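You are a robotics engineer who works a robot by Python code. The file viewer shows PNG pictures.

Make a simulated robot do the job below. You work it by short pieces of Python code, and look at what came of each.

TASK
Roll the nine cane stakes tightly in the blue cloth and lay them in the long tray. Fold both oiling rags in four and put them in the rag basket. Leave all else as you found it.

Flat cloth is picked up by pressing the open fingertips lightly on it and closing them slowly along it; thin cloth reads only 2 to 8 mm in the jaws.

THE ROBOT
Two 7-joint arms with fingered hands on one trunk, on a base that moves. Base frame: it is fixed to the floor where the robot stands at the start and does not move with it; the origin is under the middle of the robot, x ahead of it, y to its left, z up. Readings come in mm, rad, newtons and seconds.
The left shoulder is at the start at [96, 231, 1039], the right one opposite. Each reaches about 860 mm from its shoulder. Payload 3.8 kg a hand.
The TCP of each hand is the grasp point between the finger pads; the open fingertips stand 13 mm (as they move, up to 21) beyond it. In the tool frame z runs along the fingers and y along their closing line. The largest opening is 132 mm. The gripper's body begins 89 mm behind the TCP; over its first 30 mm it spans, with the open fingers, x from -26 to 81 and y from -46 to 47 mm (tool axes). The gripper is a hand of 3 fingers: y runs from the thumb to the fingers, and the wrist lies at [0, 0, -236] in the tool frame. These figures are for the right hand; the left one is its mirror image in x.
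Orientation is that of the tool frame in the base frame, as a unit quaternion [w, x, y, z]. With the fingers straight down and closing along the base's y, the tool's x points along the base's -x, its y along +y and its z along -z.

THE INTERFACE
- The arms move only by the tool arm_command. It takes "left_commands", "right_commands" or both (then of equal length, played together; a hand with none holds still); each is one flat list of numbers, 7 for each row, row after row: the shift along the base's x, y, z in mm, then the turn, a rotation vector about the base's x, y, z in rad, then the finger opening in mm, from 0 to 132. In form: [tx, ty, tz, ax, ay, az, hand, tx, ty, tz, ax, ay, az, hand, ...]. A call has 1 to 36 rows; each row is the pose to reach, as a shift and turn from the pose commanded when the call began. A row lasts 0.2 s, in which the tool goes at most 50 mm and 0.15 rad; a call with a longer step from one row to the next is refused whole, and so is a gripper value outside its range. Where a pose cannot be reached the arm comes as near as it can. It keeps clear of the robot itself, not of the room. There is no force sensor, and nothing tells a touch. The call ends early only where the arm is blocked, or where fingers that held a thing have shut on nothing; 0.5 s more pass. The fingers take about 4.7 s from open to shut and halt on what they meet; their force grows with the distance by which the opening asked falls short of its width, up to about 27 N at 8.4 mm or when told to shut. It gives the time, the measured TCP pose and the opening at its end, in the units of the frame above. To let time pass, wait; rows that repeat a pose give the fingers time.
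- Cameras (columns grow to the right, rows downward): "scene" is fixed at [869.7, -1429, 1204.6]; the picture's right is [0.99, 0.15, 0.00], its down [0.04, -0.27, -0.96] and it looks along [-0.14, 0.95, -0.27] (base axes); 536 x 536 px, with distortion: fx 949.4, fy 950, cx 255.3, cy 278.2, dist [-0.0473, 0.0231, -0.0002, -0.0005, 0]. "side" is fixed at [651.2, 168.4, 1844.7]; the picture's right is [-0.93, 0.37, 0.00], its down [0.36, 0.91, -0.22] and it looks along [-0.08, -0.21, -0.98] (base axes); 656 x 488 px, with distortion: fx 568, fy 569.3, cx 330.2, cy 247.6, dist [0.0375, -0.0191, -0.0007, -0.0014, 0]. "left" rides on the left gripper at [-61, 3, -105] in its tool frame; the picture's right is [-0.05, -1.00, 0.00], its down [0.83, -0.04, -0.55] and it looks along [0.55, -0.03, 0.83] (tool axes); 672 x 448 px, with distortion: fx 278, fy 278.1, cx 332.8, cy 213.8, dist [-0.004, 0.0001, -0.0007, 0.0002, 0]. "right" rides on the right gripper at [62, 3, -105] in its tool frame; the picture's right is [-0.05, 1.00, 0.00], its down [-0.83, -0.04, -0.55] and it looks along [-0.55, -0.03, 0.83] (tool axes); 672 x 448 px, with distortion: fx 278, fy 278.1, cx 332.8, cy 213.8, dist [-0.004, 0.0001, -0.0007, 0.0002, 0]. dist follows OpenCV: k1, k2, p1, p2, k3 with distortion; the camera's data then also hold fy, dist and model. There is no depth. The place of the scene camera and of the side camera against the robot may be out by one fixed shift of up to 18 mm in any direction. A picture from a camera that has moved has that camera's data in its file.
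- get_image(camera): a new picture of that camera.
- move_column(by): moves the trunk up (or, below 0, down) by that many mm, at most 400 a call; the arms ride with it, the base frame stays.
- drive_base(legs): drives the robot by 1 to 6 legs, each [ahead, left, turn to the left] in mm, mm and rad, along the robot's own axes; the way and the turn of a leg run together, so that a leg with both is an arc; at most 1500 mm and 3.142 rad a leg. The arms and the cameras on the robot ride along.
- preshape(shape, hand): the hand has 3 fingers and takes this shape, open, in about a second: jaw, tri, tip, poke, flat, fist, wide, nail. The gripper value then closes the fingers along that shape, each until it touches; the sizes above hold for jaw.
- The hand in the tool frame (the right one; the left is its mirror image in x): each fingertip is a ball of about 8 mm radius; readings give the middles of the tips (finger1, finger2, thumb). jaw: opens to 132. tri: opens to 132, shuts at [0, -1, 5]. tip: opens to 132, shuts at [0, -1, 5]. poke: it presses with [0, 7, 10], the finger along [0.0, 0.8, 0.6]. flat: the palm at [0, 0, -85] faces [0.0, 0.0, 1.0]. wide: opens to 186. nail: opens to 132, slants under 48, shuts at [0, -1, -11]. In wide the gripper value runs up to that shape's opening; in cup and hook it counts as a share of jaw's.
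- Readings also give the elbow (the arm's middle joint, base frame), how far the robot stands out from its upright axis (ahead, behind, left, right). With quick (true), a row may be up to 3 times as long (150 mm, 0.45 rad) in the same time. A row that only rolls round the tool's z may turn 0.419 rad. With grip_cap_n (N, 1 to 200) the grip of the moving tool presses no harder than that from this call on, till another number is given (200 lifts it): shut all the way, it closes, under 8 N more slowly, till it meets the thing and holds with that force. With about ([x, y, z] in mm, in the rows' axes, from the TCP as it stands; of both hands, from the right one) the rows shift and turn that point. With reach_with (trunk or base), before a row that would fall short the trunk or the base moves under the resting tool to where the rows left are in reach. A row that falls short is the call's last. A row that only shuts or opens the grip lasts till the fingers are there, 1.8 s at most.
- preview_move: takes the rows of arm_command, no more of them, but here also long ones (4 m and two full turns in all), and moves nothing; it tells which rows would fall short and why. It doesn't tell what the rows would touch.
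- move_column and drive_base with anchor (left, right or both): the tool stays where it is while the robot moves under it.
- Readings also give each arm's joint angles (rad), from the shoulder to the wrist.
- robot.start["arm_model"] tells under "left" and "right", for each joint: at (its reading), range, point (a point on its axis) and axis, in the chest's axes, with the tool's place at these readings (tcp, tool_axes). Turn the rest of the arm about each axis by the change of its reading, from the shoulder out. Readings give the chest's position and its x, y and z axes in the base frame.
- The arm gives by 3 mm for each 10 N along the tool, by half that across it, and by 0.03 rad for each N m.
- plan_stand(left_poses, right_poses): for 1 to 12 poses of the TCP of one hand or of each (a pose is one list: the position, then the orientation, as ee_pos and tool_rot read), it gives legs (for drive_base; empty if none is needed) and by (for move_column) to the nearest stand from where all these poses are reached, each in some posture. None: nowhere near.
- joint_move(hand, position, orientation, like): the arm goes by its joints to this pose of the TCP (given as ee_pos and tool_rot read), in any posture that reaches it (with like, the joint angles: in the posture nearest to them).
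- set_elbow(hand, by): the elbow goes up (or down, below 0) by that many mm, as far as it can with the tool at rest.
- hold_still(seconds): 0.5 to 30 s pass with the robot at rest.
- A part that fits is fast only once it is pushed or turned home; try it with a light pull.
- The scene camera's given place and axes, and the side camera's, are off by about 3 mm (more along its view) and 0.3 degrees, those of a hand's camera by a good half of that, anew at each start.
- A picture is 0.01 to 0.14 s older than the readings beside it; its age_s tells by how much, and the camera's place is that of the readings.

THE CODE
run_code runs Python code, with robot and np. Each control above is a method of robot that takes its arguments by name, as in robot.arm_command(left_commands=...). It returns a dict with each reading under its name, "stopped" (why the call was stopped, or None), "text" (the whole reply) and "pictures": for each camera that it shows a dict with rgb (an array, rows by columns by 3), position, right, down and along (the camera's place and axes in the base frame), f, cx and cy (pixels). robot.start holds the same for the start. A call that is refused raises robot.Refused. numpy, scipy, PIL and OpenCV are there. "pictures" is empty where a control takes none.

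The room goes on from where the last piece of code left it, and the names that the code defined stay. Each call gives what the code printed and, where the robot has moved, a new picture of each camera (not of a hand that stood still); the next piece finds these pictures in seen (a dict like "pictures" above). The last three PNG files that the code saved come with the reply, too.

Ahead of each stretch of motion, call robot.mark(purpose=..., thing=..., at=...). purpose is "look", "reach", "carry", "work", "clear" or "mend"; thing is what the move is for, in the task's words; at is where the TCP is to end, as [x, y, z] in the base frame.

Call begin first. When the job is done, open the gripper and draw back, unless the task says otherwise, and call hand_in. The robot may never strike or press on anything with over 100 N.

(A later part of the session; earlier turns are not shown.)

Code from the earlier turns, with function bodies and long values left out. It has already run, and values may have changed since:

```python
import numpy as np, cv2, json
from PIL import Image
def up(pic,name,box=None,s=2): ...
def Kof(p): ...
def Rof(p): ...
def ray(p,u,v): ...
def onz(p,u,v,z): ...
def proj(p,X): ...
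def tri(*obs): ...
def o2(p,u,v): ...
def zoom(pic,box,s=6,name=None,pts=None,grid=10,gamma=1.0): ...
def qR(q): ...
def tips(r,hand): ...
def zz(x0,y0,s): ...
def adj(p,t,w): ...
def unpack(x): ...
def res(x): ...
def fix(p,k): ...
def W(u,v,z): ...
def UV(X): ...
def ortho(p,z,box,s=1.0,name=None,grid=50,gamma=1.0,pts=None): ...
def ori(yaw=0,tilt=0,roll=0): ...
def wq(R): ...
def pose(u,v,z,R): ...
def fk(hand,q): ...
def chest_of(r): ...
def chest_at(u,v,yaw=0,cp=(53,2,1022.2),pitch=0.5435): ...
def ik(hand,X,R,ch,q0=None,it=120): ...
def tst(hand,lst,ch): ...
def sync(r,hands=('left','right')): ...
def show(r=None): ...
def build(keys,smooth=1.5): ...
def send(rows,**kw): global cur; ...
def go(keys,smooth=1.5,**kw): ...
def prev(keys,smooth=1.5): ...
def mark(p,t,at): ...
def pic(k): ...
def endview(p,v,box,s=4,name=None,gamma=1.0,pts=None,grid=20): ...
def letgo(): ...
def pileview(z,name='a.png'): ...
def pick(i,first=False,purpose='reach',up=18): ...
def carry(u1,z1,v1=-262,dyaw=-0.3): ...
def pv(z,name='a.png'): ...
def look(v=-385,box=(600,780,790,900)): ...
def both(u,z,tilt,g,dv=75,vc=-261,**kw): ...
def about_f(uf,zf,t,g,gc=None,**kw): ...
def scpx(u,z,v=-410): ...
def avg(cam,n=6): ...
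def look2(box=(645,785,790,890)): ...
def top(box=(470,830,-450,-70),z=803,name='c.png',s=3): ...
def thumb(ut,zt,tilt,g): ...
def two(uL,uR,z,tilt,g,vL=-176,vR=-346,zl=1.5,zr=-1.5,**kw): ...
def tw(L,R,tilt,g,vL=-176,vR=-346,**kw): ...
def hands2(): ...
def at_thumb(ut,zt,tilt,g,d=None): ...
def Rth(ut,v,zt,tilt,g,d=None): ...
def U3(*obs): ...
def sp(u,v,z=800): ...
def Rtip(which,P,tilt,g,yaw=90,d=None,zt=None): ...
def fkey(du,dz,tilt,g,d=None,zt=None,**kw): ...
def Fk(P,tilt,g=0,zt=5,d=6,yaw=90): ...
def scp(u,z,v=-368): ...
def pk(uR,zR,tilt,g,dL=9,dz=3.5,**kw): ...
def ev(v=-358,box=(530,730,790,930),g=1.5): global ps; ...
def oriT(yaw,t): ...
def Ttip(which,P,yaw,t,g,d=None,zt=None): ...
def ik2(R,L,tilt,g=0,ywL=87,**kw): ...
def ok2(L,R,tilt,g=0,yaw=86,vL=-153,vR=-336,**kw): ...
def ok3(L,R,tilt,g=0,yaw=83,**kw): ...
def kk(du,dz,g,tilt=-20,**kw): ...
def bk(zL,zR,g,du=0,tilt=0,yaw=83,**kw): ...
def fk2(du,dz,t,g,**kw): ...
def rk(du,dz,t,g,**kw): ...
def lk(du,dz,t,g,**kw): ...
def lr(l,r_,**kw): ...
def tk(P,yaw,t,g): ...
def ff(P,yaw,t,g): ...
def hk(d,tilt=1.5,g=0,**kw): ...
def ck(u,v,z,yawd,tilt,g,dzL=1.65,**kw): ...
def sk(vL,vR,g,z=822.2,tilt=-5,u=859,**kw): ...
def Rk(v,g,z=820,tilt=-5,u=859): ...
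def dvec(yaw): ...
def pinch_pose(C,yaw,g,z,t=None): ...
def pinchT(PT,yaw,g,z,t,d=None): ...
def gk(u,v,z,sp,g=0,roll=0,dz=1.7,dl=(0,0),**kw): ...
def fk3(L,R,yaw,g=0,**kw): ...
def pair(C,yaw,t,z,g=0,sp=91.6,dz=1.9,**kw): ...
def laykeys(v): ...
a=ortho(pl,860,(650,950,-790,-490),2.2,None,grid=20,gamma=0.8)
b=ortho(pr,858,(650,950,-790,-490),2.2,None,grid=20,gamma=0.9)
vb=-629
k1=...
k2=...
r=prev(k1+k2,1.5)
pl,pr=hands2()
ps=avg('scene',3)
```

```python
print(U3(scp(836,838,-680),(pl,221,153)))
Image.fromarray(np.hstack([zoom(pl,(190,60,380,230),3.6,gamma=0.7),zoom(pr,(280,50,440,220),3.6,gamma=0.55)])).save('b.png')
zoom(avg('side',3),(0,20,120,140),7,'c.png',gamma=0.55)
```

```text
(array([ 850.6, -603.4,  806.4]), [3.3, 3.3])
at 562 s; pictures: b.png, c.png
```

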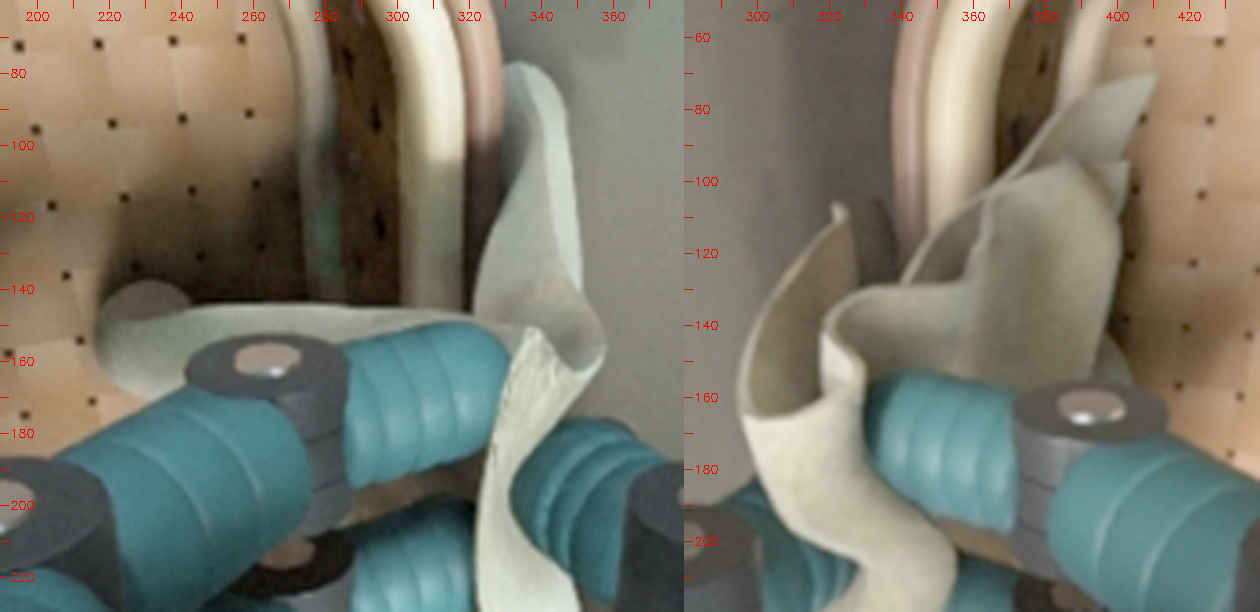

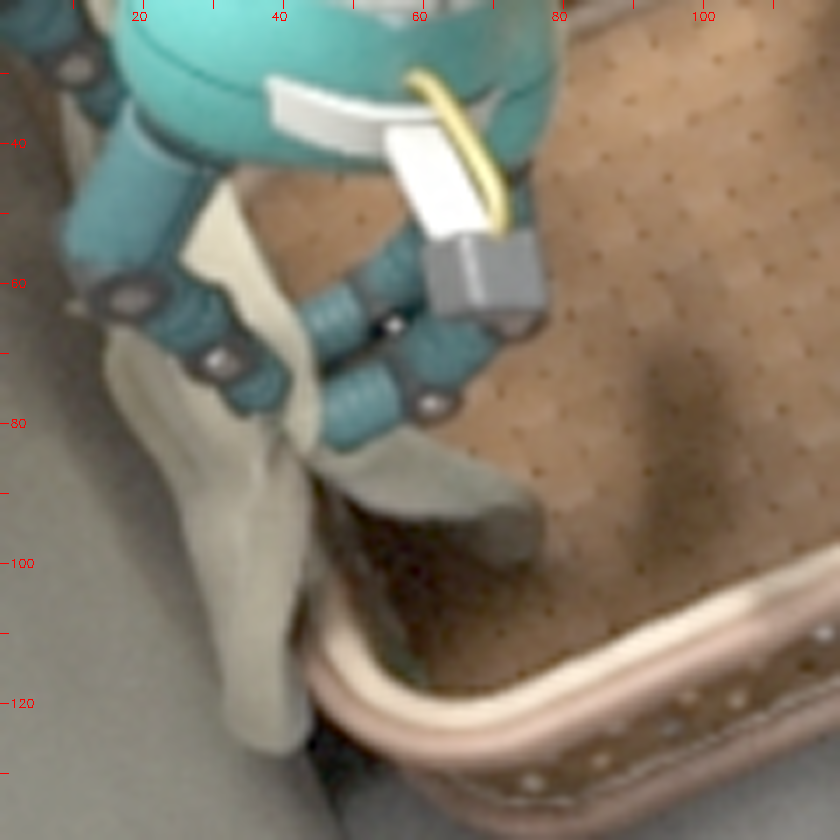

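```python
k2=[pair((852,-638),90,-33,927,sp=92.3,n=1.5),pair((826,-647),90,-30,918,sp=92.3,n=1.5),pair((795,-651),90,-26,899,sp=92.3,n=2),pair((772,-651),90,-21,872,sp=92.3,n=2)]
cur=go(k2,smooth=1.3)
show();pl,pr=hands2();ps=avg('scene',3);endview(ps,-690,(670,950,790,980),4.5,'a.png',grid=10,gamma=0.8)
zoom(avg('side',3),(0,0,180,150),5.5,'c.png',gamma=0.55)
```

```text
left uvz [ 772.3 -605.6  874.5] w 7.2 zax [ 0.36 -0.   -0.93] yax [-0.93  0.   -0.36] tips [[-12.2, 9.2, 4.1], [12.2, 8.7, 4.0], [-0.2, -7.4, 1.6]] q [ 2.55  0.46 -1.88  1.28 -1.34  1.14  1.29] elb [ 548. -350. 1168.]
right uvz [ 772.3 -695.8  869.7] w 6.1 zax [ 0.36  0.   -0.93] yax [-0.93 -0.01 -0.36] tips [[11.7, 8.1, 4.2], [-11.4, 8.7, 3.9], [0.3, -6.6, 1.5]] q [ 2.12  1.18 -1.39  1.78  1.43 -1.36 -2.03] elb [ 520. -945. 1094.]
t 564.4 stopped None
at 565 s; pictures: scene, right, left, side, b.png, a.png, c.png
```

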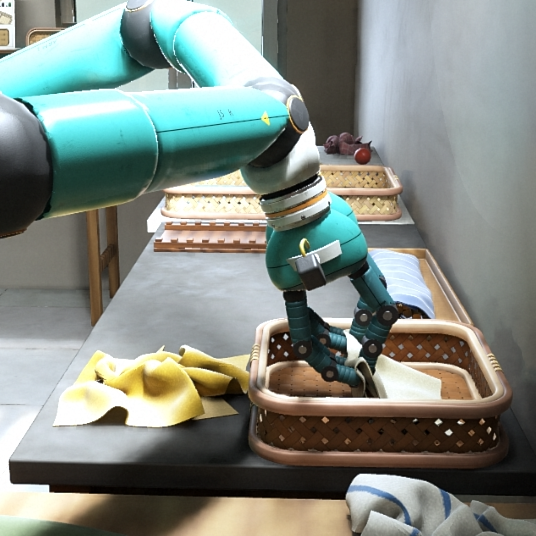

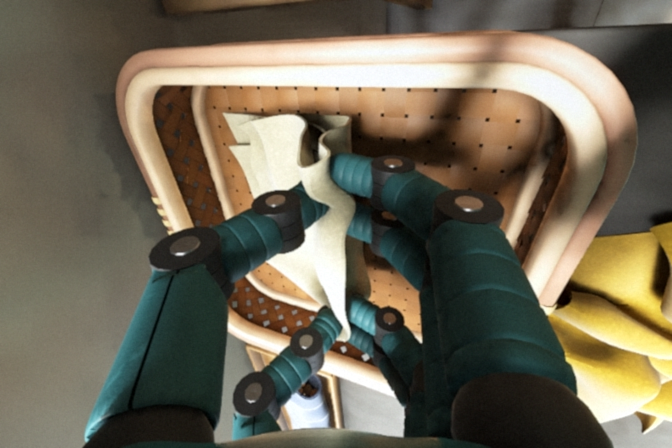

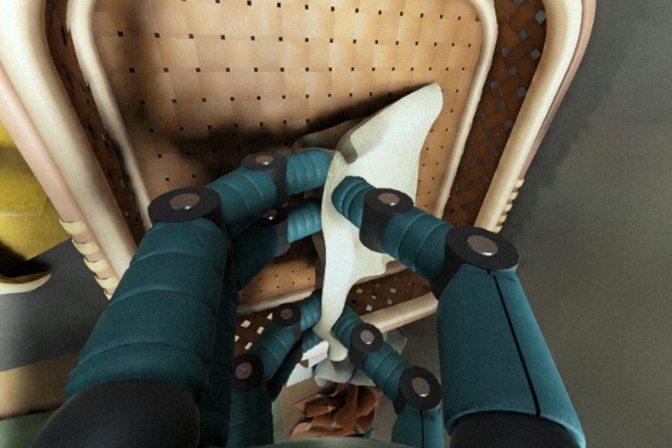

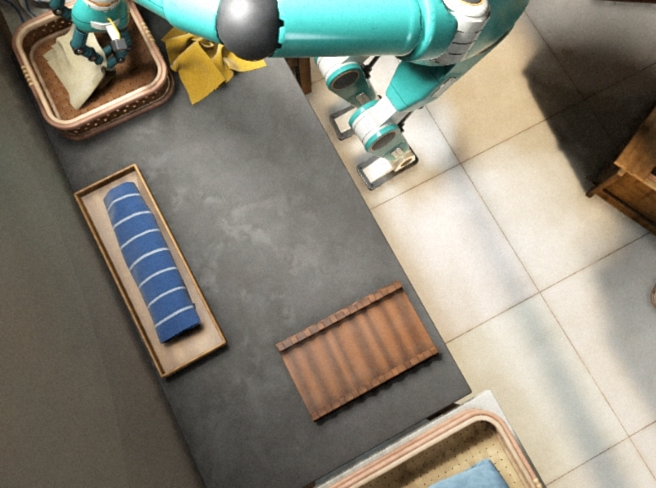

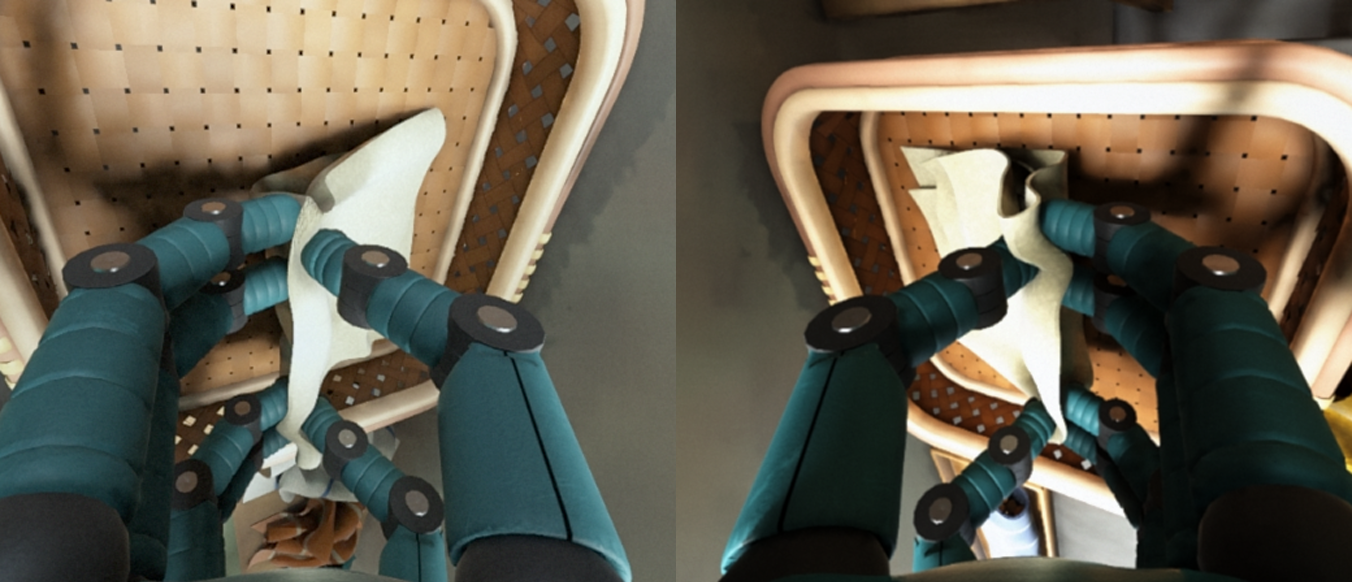

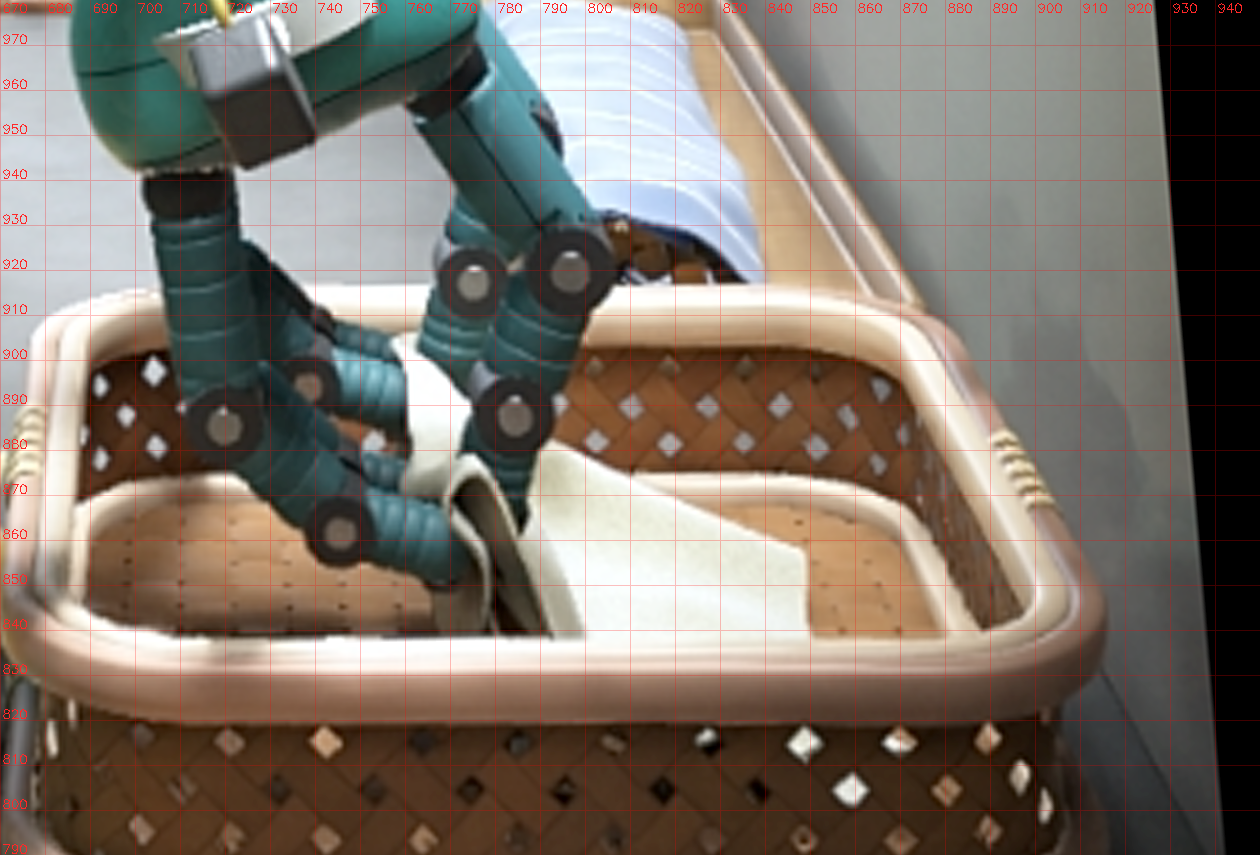

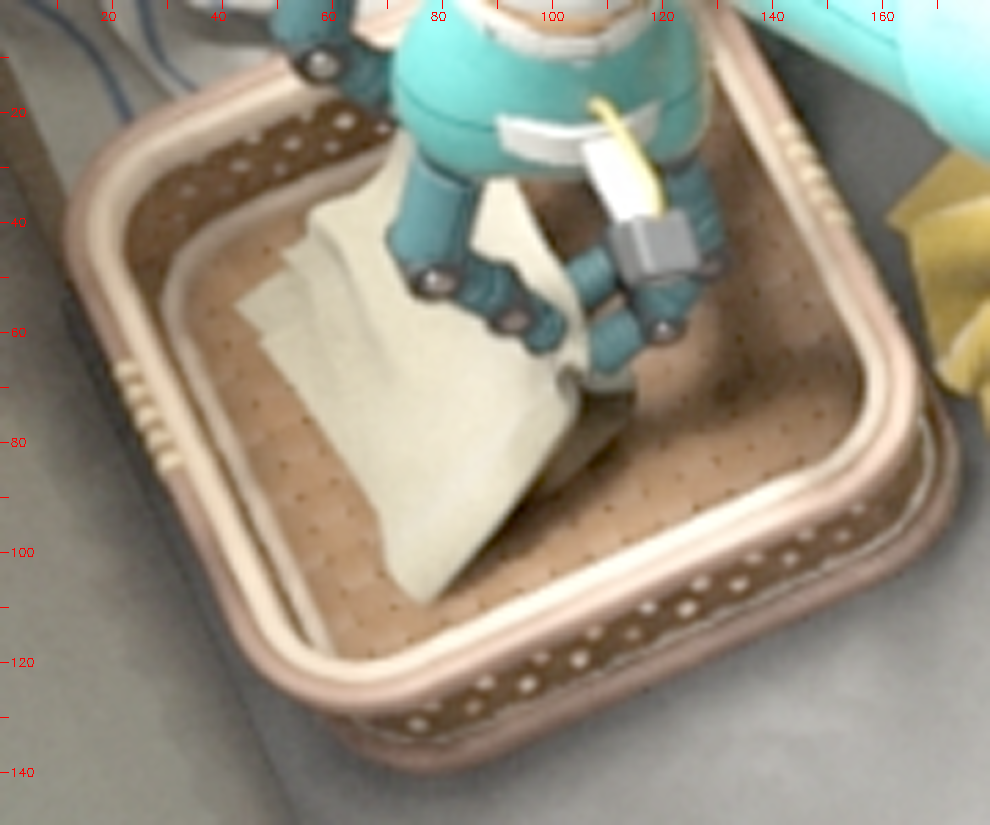

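```python
k3=[pair((756,-645),90,-16,855,sp=92.3,n=1.5),pair((752.5,-641),90,-14,829,sp=92.3,n=2)]
cur=go(k3,smooth=1.2)
show();pl,pr=hands2();ps=avg('scene',3);endview(ps,-690,(670,950,790,980),4.5,'a.png',grid=10,gamma=0.8)
zoom(avg('side',3),(0,0,180,150),5.5,'c.png',gamma=0.55)
```

```text
left uvz [ 751.5 -595.8  832.2] w 7.2 zax [ 0.25 -0.   -0.97] yax [-0.97  0.   -0.25] tips [[-12.2, 9.2, 4.1], [12.2, 8.7, 4.0], [-0.2, -7.4, 1.6]] q [ 2.48  0.48 -1.86  1.29 -1.29  1.15  1.26] elb [ 558. -342. 1145.]
right uvz [ 753.1 -686.   827.8] w 5.0 zax [ 0.25  0.   -0.97] yax [-0.97 -0.   -0.25] tips [[11.7, 8.1, 4.2], [-12.3, 7.6, 4.1], [0.1, -6.2, 1.6]] q [ 2.06  1.12 -1.4   1.74  1.48 -1.38 -2.03] elb [ 530. -935. 1076.]
t 565.9 stopped None
at 566 s; pictures: scene, right, left, side, b.png, a.png, c.png
```

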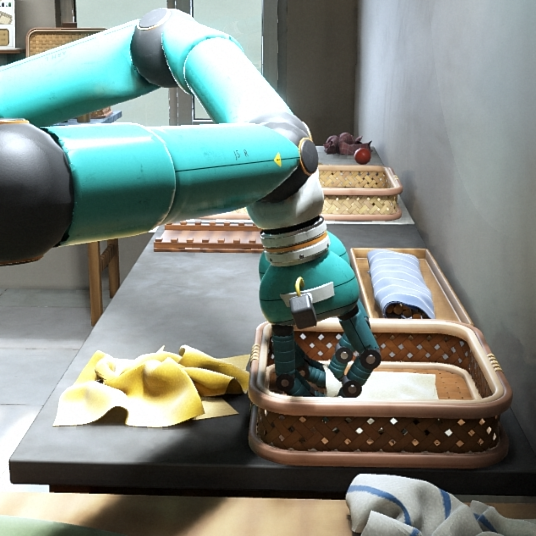

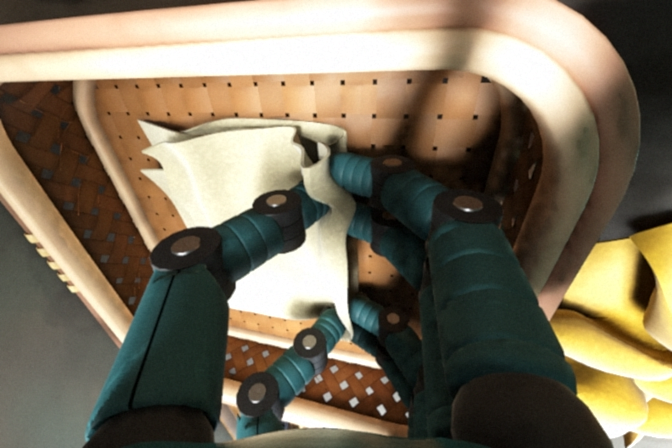

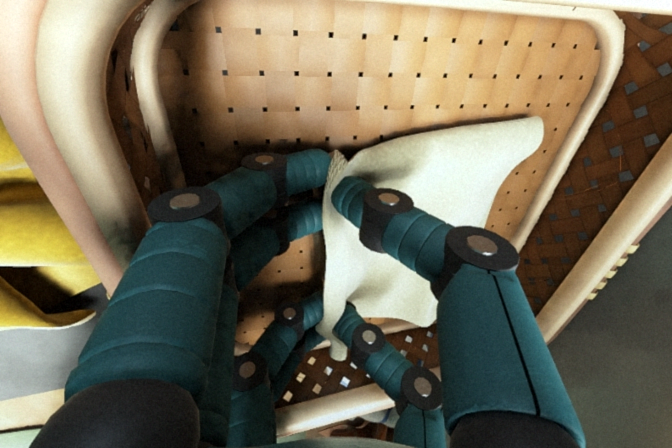

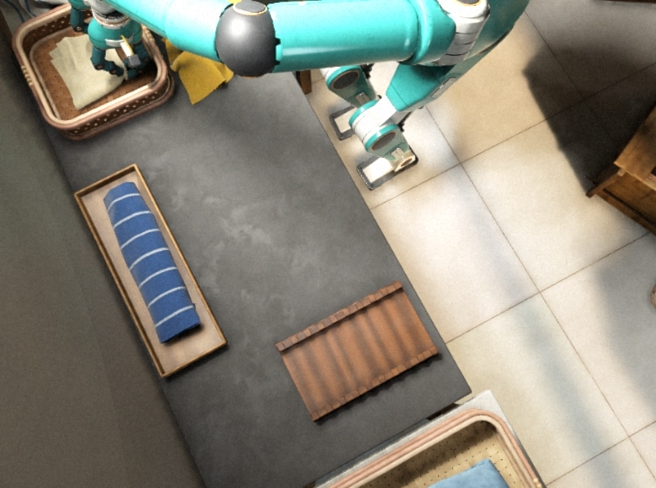

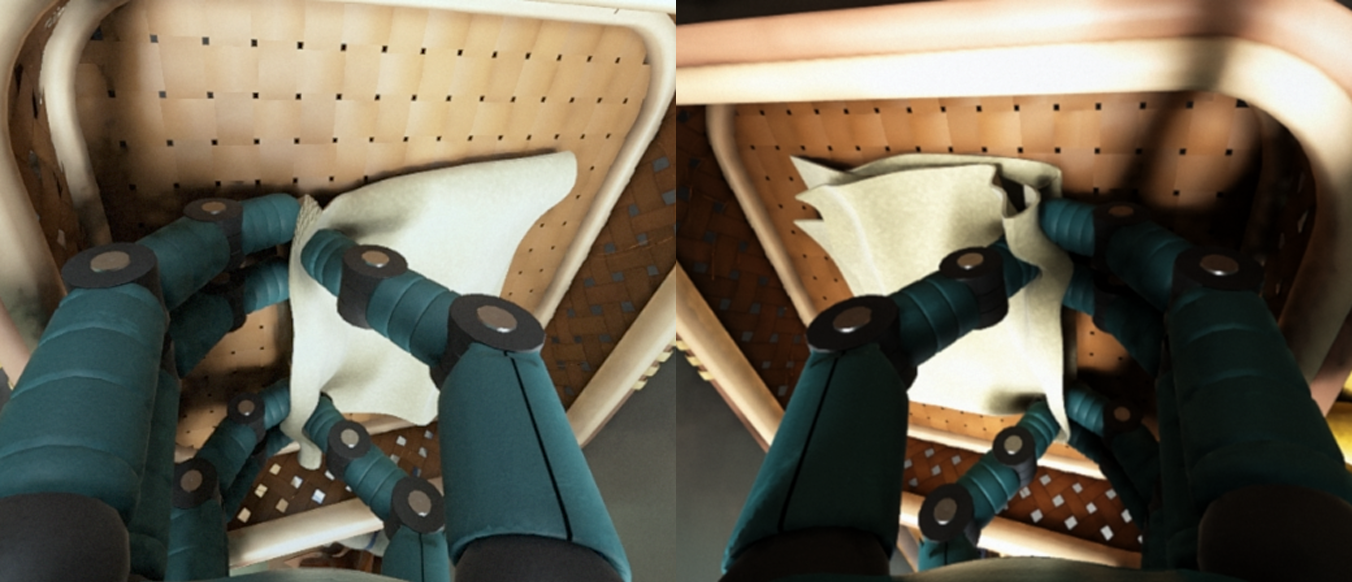

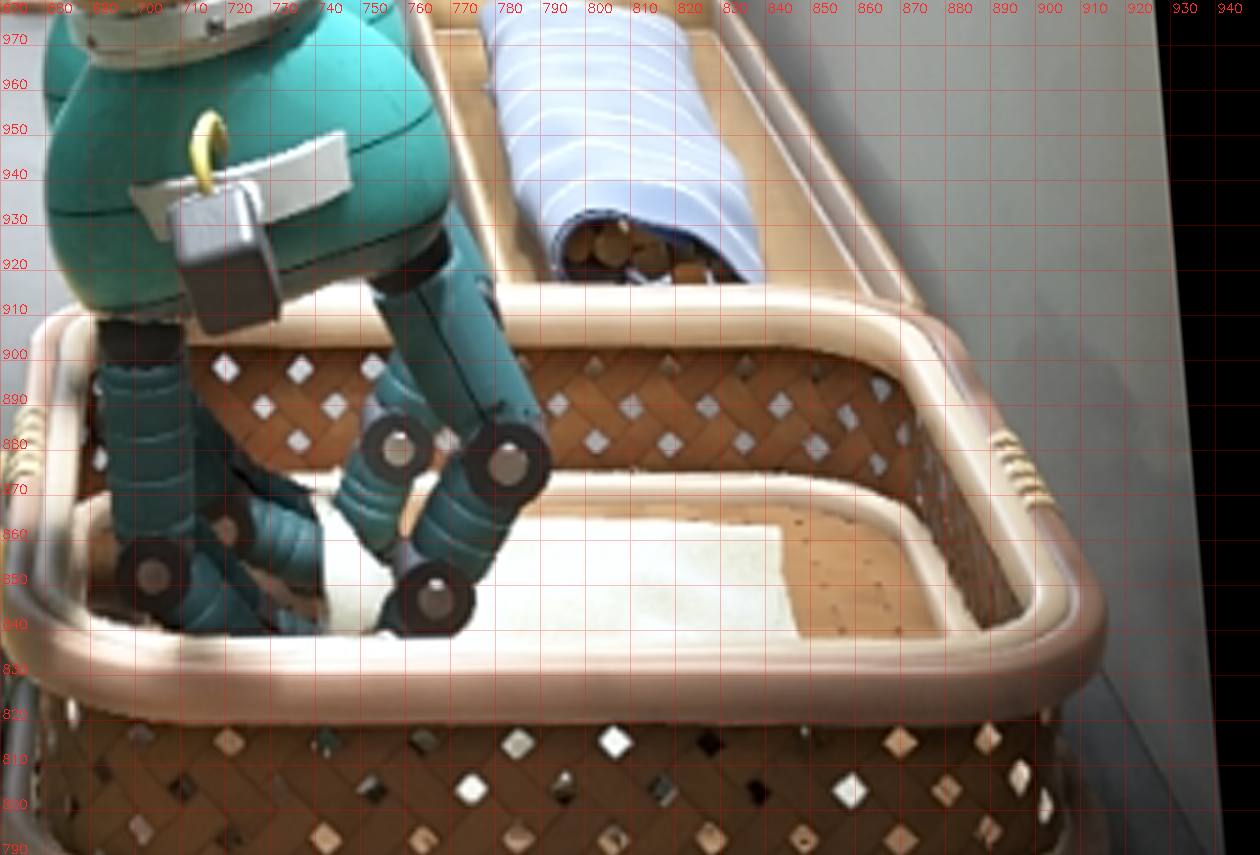

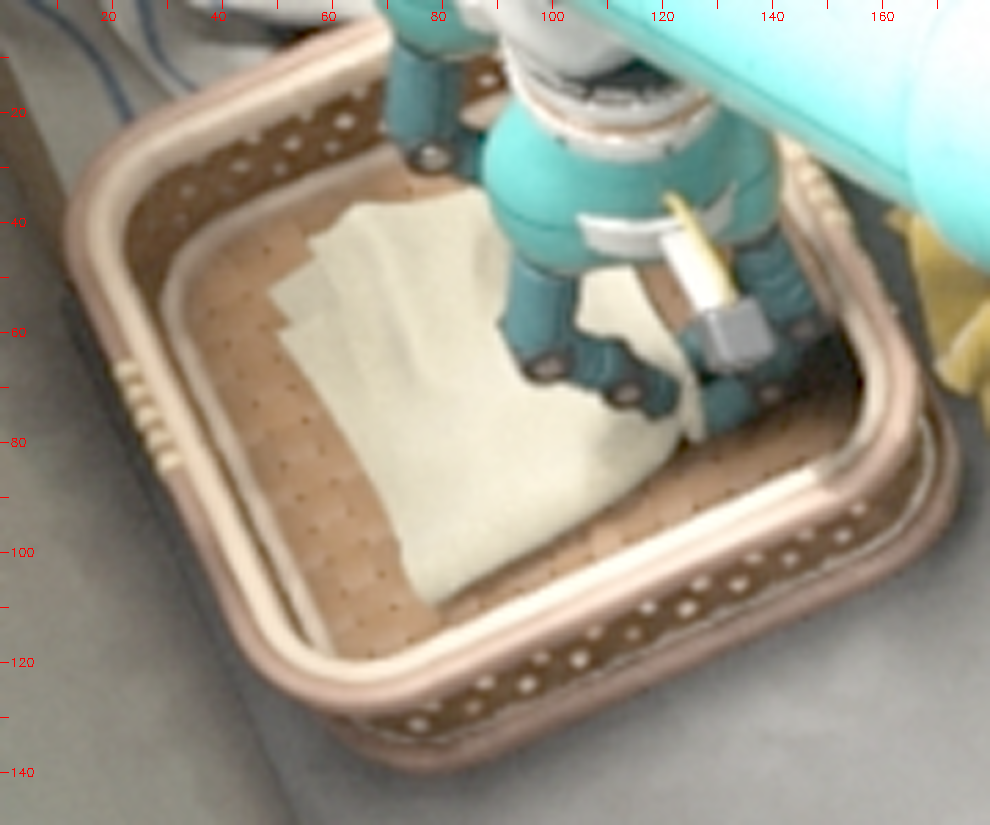

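```python
mark('clear','grey-green oiling rag',(760,-686,900))
k4=[pair((758,-641),90,-6,830,g=28,sp=92.3,n=5),pair((758,-641),90,-4,846,g=28,sp=93,n=1.5),pair((756,-640),90,-4,880,g=28,sp=96,n=1.5),pair((745,-635),90,-4,915,g=30,sp=104,n=1.5)]
cur=go(k4,smooth=1.0)
show();pl,pr=hands2();ps=avg('scene',3);endview(ps,-640,(670,950,790,980),4.5,'a.png',grid=10,gamma=1.2)
zoom(avg('side',3),(0,0,180,150),5.5,'c.png',gamma=0.8)
```

```text
left uvz [ 744.8 -583.3  917.4] w 28.8 zax [ 0.07  0.   -1.  ] yax [-1.    0.   -0.07] tips [[-12.4, 22.6, 4.8], [11.5, 23.3, 5.6], [0.1, -24.6, 4.0]] q [ 2.52  0.49 -1.74  1.07 -1.09  1.45  1.02] elb [ 551. -344. 1164.]
right uvz [ 744.3 -687.4  913.4] w 29.5 zax [ 0.07  0.   -1.  ] yax [-1.   -0.   -0.07] tips [[12.6, 23.4, 5.3], [-12.2, 22.7, 4.6], [0.4, -23.9, 3.6]] q [ 2.21  1.08 -1.34  1.52  1.74 -1.63 -2.19] elb [ 534. -913. 1112.]
t 568.6 stopped None
at 569 s; pictures: scene, right, left, side, b.png, a.png, c.png
```

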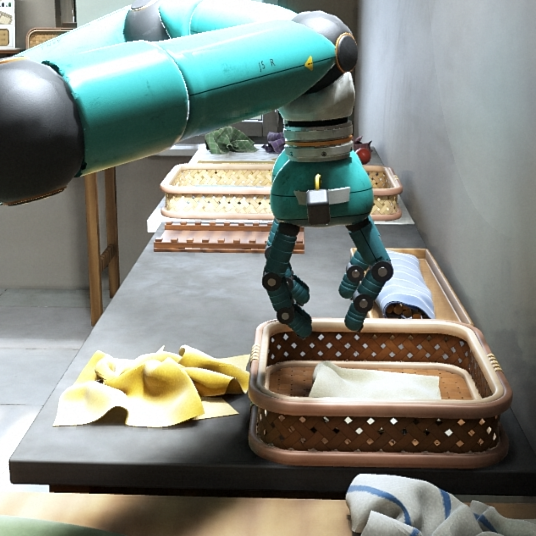

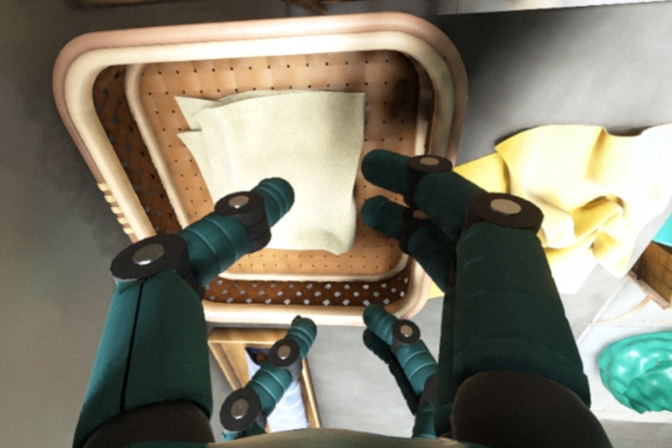

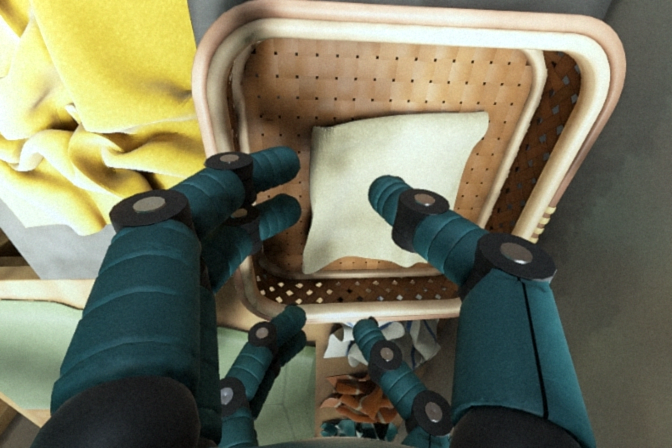

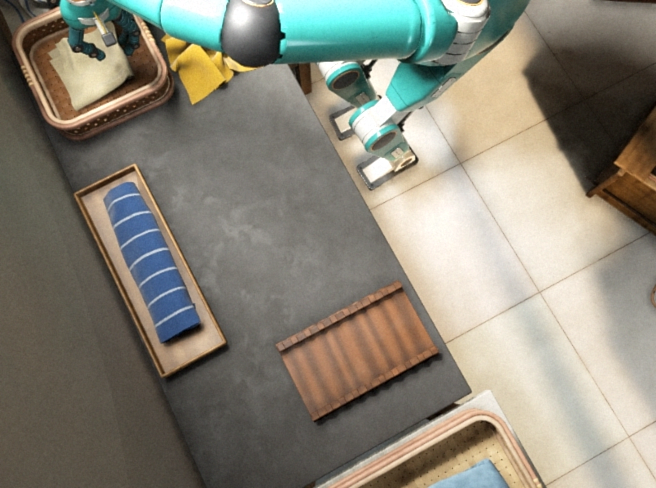

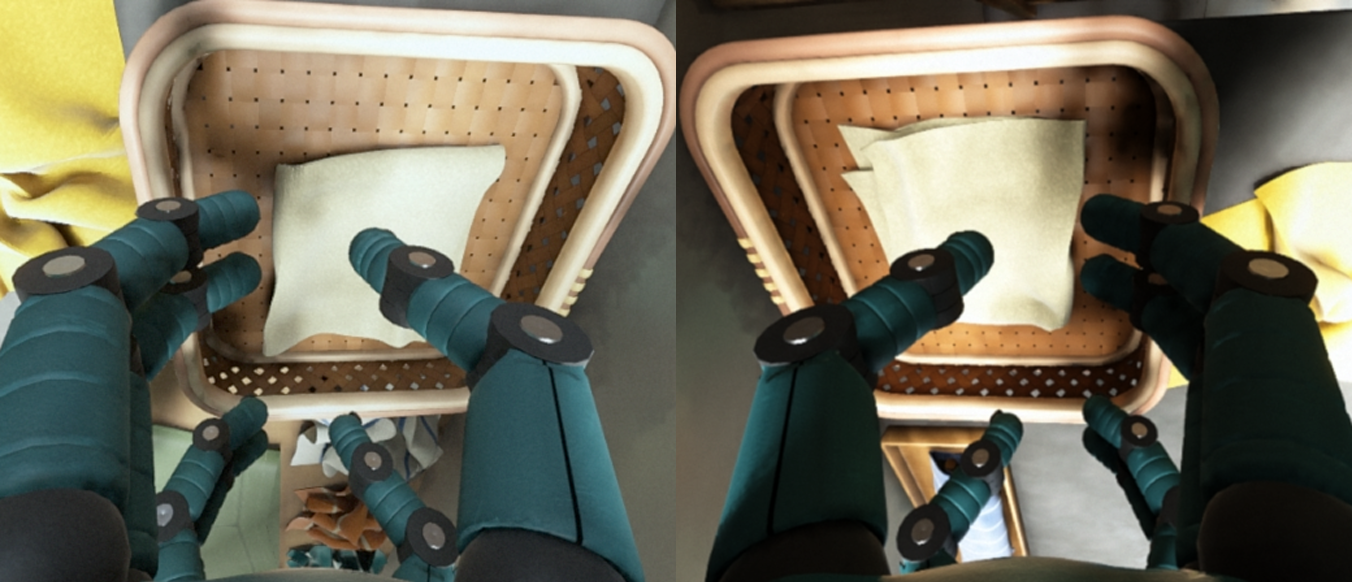

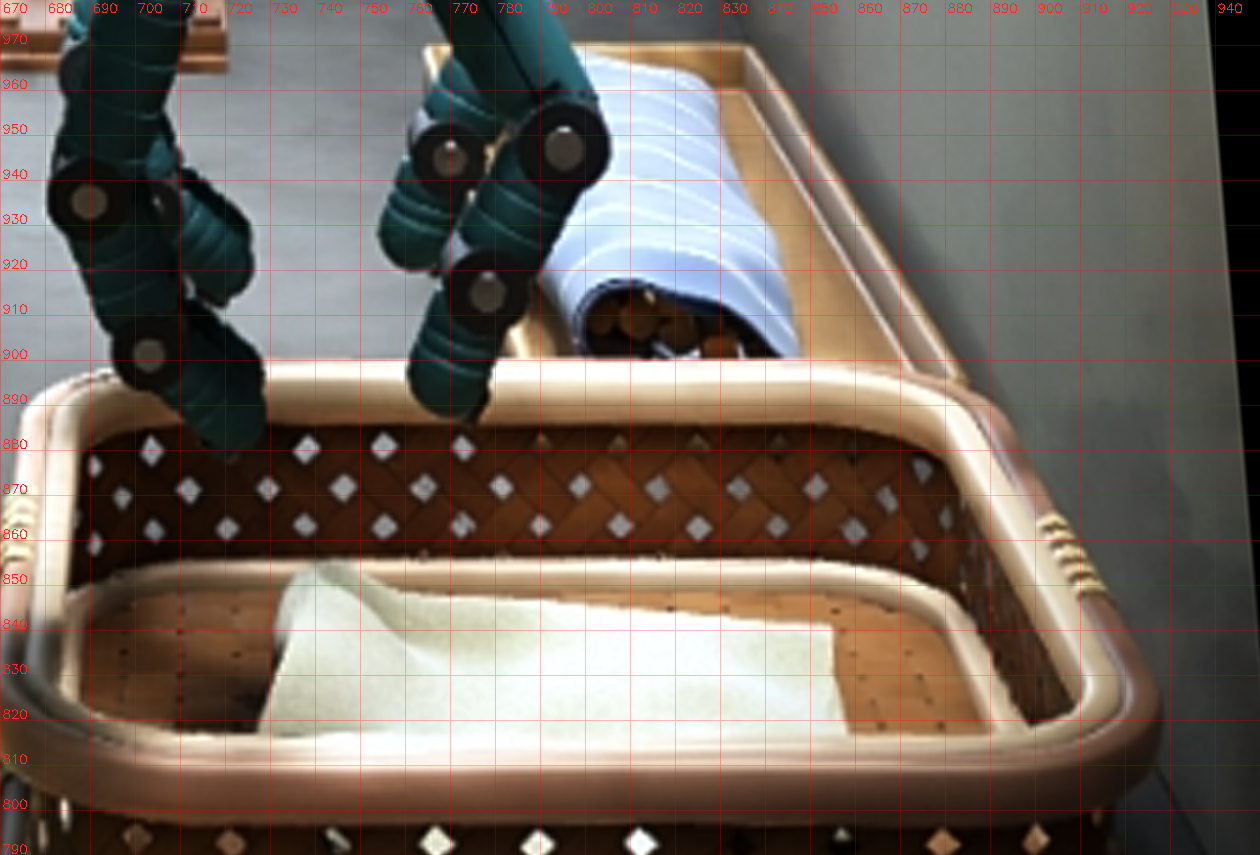

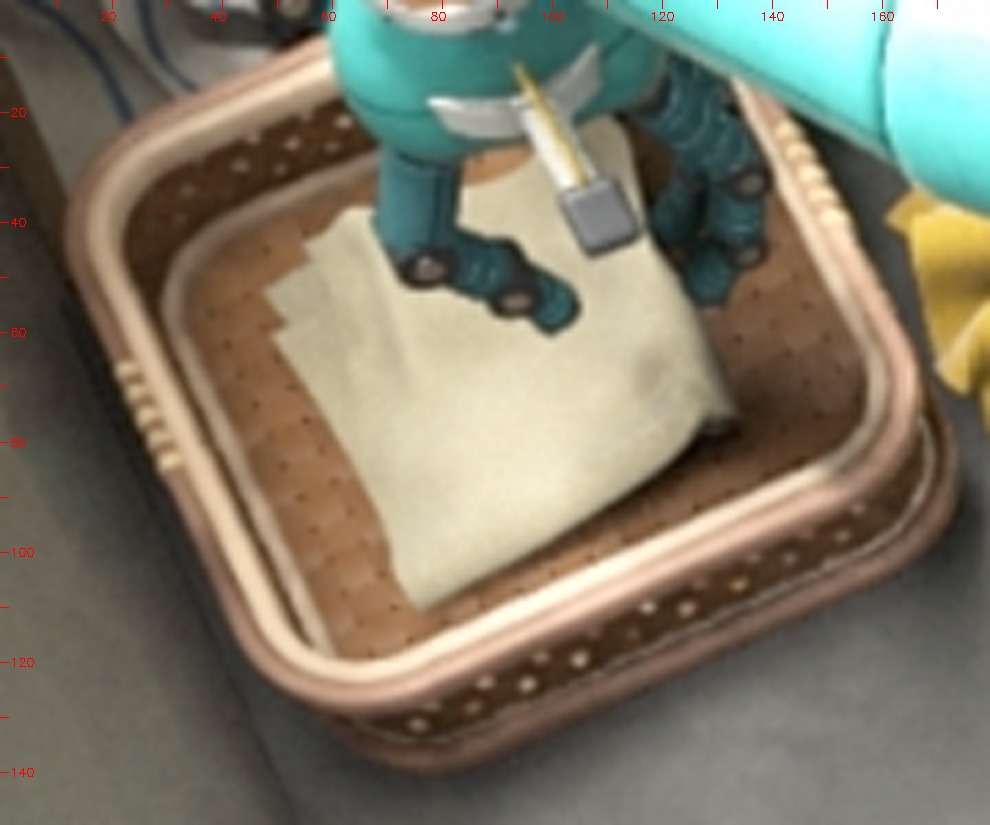

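```python
p=avg('side',5);ps=avg('scene',5);pl=avg('left',4);pr=avg('right',4)
print('near-left top',U3((p,131,74),scp(742,855,-640)),'far-left',U3((p,75,109),scp(855,841,-640)))
a=ortho(pl,812,(690,900,-740,-530),3,None,grid=20,gamma=1.3);b=ortho(pr,810,(690,900,-740,-530),3,None,grid=20,gamma=1.3)
Image.fromarray(np.hstack([a,b])).save('a.png')
a=ortho(pl,803,(450,700,-720,-450),2.5,None,grid=20,gamma=1.5);b=ortho(p,803,(450,700,-720,-450),2.5,None,grid=20,gamma=0.8)
Image.fromarray(np.hstack([a,b])).save('b.png')
zoom(ps,(40,330,270,440),5.5,'c.png',gamma=1.4)
```

```text
near-left top (array([ 741.6, -582.4,  832.7]), [2.3, 2.3]) far-left (array([ 865.1, -575.7,  815.2]), [0.4, 0.4])
at 569 s; pictures: a.png, b.png, c.png
```

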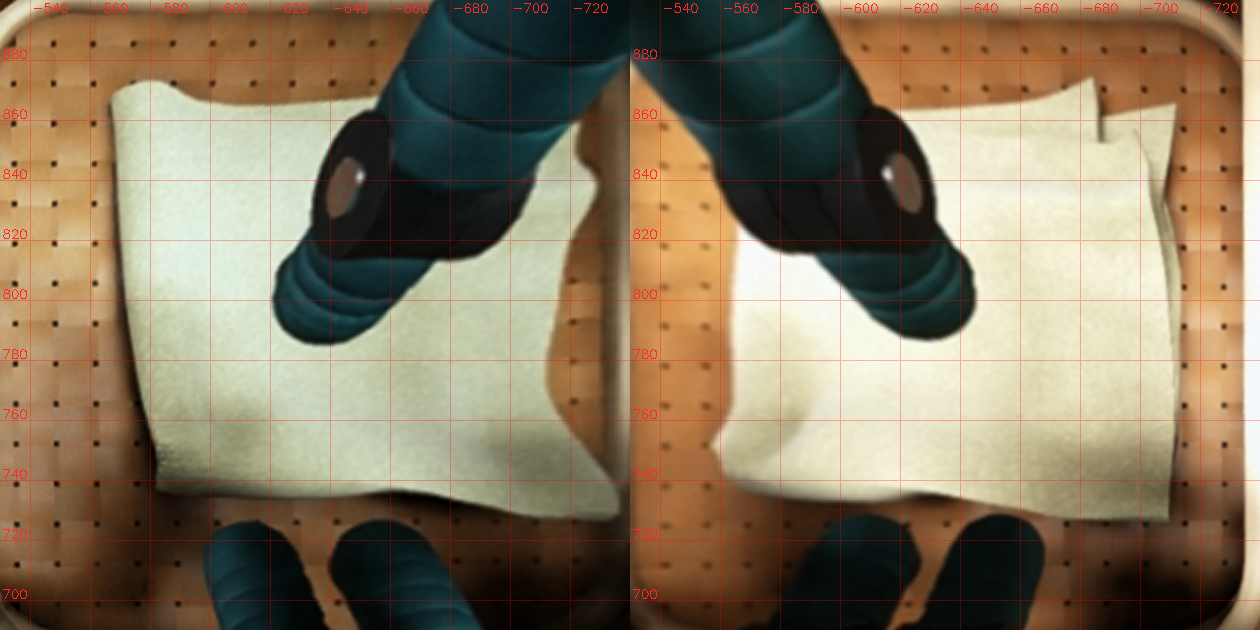

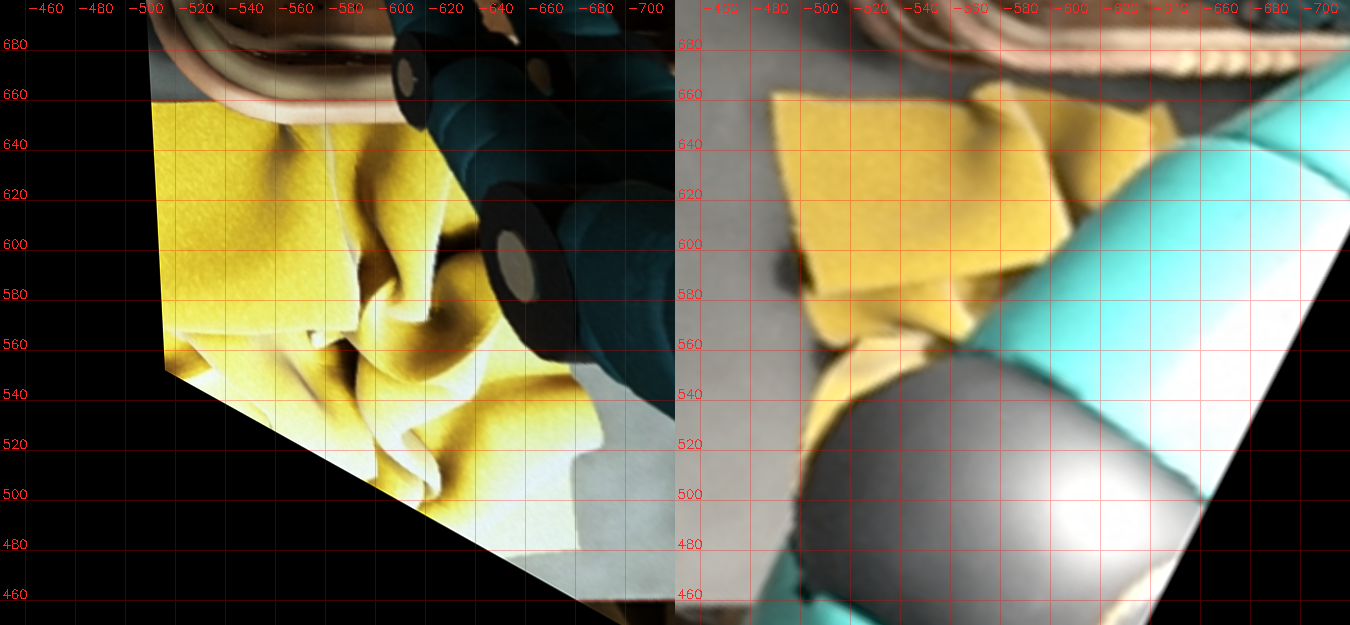

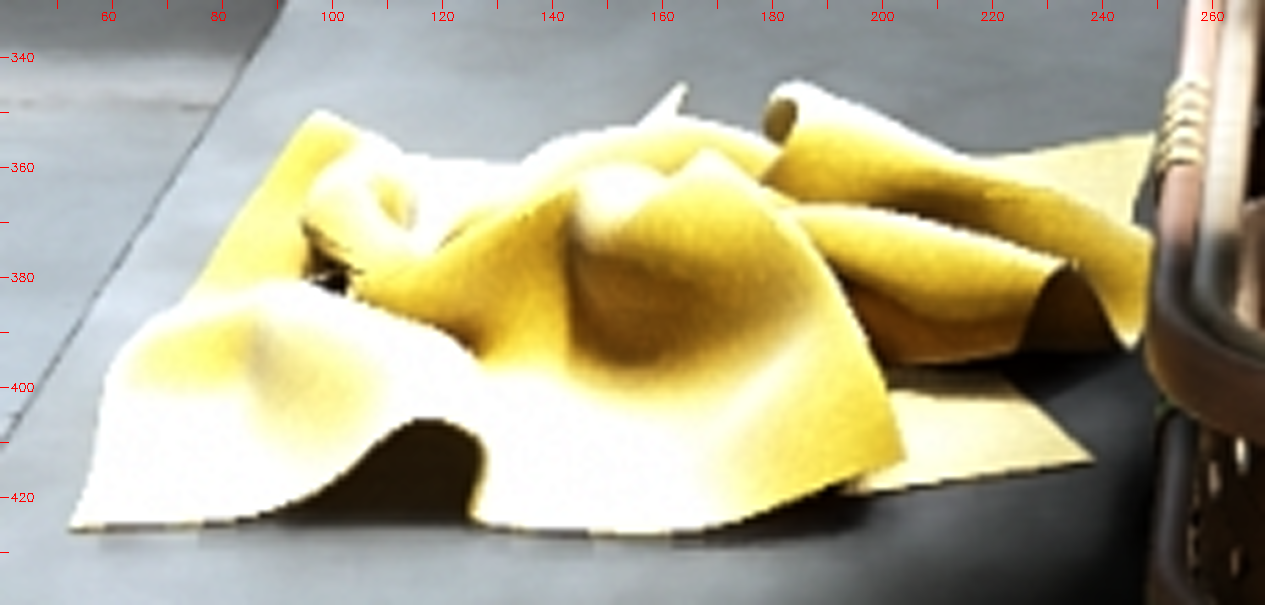

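```python
keys=[dict(L=((728,-545,925),oriT(95,-2),30),R=((640,-668,925),oriT(90,-2),30)),
      dict(L=((692,-515,910),oriT(100,0),30),R=((550,-612,910),oriT(90,0),30)),
      dict(L=((654,-505,875),oriT(105,0),30),R=((508,-520,872),oriT(90,0),30),n=2.5)]
r=prev(keys+[dict(L=((646,-508,814),oriT(105,0),30),R=((513,-516,810),oriT(90,0),30),n=2.5)],1.5)
def lr(uc,v,z,sp,g=0,yl=90,yr=90,tl=0,tr=0,dz=1.7,dv=0,**kw):
    return dict(L=((uc+sp/2,v+dv,z+dz),oriT(yl,tl),g),R=((uc-sp/2,v-dv,z-dz),oriT(yr,tr),g),**kw)
r=prev(keys+[lr(590,-490,950,170),lr(620,-400,1100,205),lr(620,-300,1100,205),lr(620,-300,1040,205),lr(620,-455,922,205),lr(620,-320,830,205)],1.5)
```

```text
12 rows: every row is in reach
left fingertips at the last pose, as now bent (base frame): [[670.0, -433.0, 809.0], [679.0, -456.0, 809.0], [719.0, -428.0, 810.0]]
right fingertips at the last pose, as now bent (base frame): [[543.0, -473.0, 805.0], [541.0, -449.0, 805.0], [589.0, -456.0, 806.0]]
27 rows: every row is in reach
left fingertips at the last pose, as now bent (base frame): [[728.0, -232.0, 827.0], [731.0, -255.0, 827.0], [776.0, -239.0, 828.0]]
right fingertips at the last pose, as now bent (base frame): [[527.0, -278.0, 823.0], [524.0, -254.0, 823.0], [572.0, -261.0, 824.0]]
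at 569 s; pictures: scene, side
```

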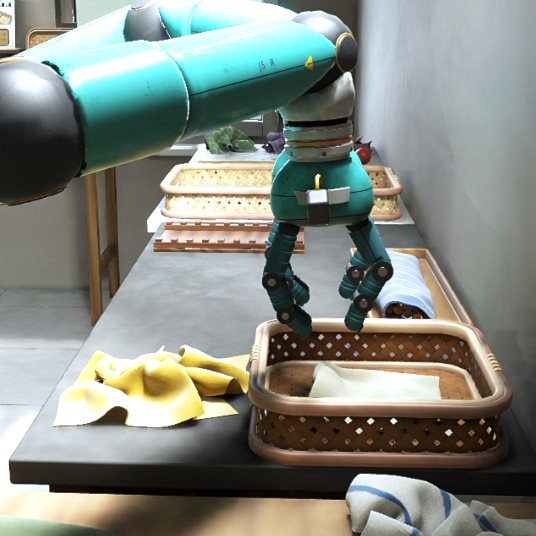

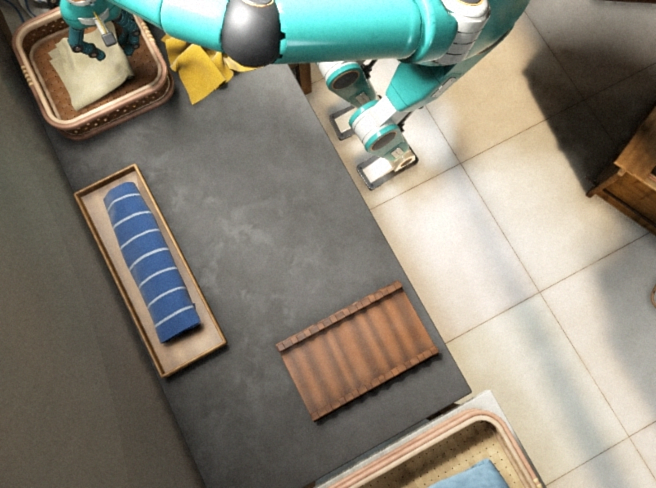

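```python
mark('reach','yellow oiling rag: two corners',(508,-520,872))
cur=go(keys,smooth=1.5)
show();pl,pr=hands2()
a=ortho(pl,803,(560,720,-590,-460),4.5,None,grid=10,gamma=1.3);b=ortho(pr,800,(450,610,-590,-460),4.5,None,grid=10,gamma=1.3)
Image.fromarray(np.hstack([a,b])).save('c.png')
```

```text
left uvz [ 653.8 -504.6  875.3] w 28.8 zax [ 0.  0. -1.] yax [-0.97 -0.26 -0.  ] tips [[-12.4, 22.6, 4.8], [11.5, 23.3, 5.6], [0.1, -24.6, 4.0]] q [ 2.56  0.82 -1.82  1.69 -1.09  1.27  1.51] elb [ 537. -240. 1188.]
right uvz [ 507.5 -519.6  871.9] w 29.5 zax [-0.  0. -1.] yax [-1. -0.  0.] tips [[12.6, 23.4, 5.3], [-12.2, 22.7, 4.6], [0.4, -23.9, 3.6]] q [ 2.3   0.76 -1.34  2.12  1.83 -1.49 -1.28] elb [ 566. -814. 1123.]
t 570.9 stopped None
at 571 s; pictures: scene, right, left, side, b.png, c.png
```

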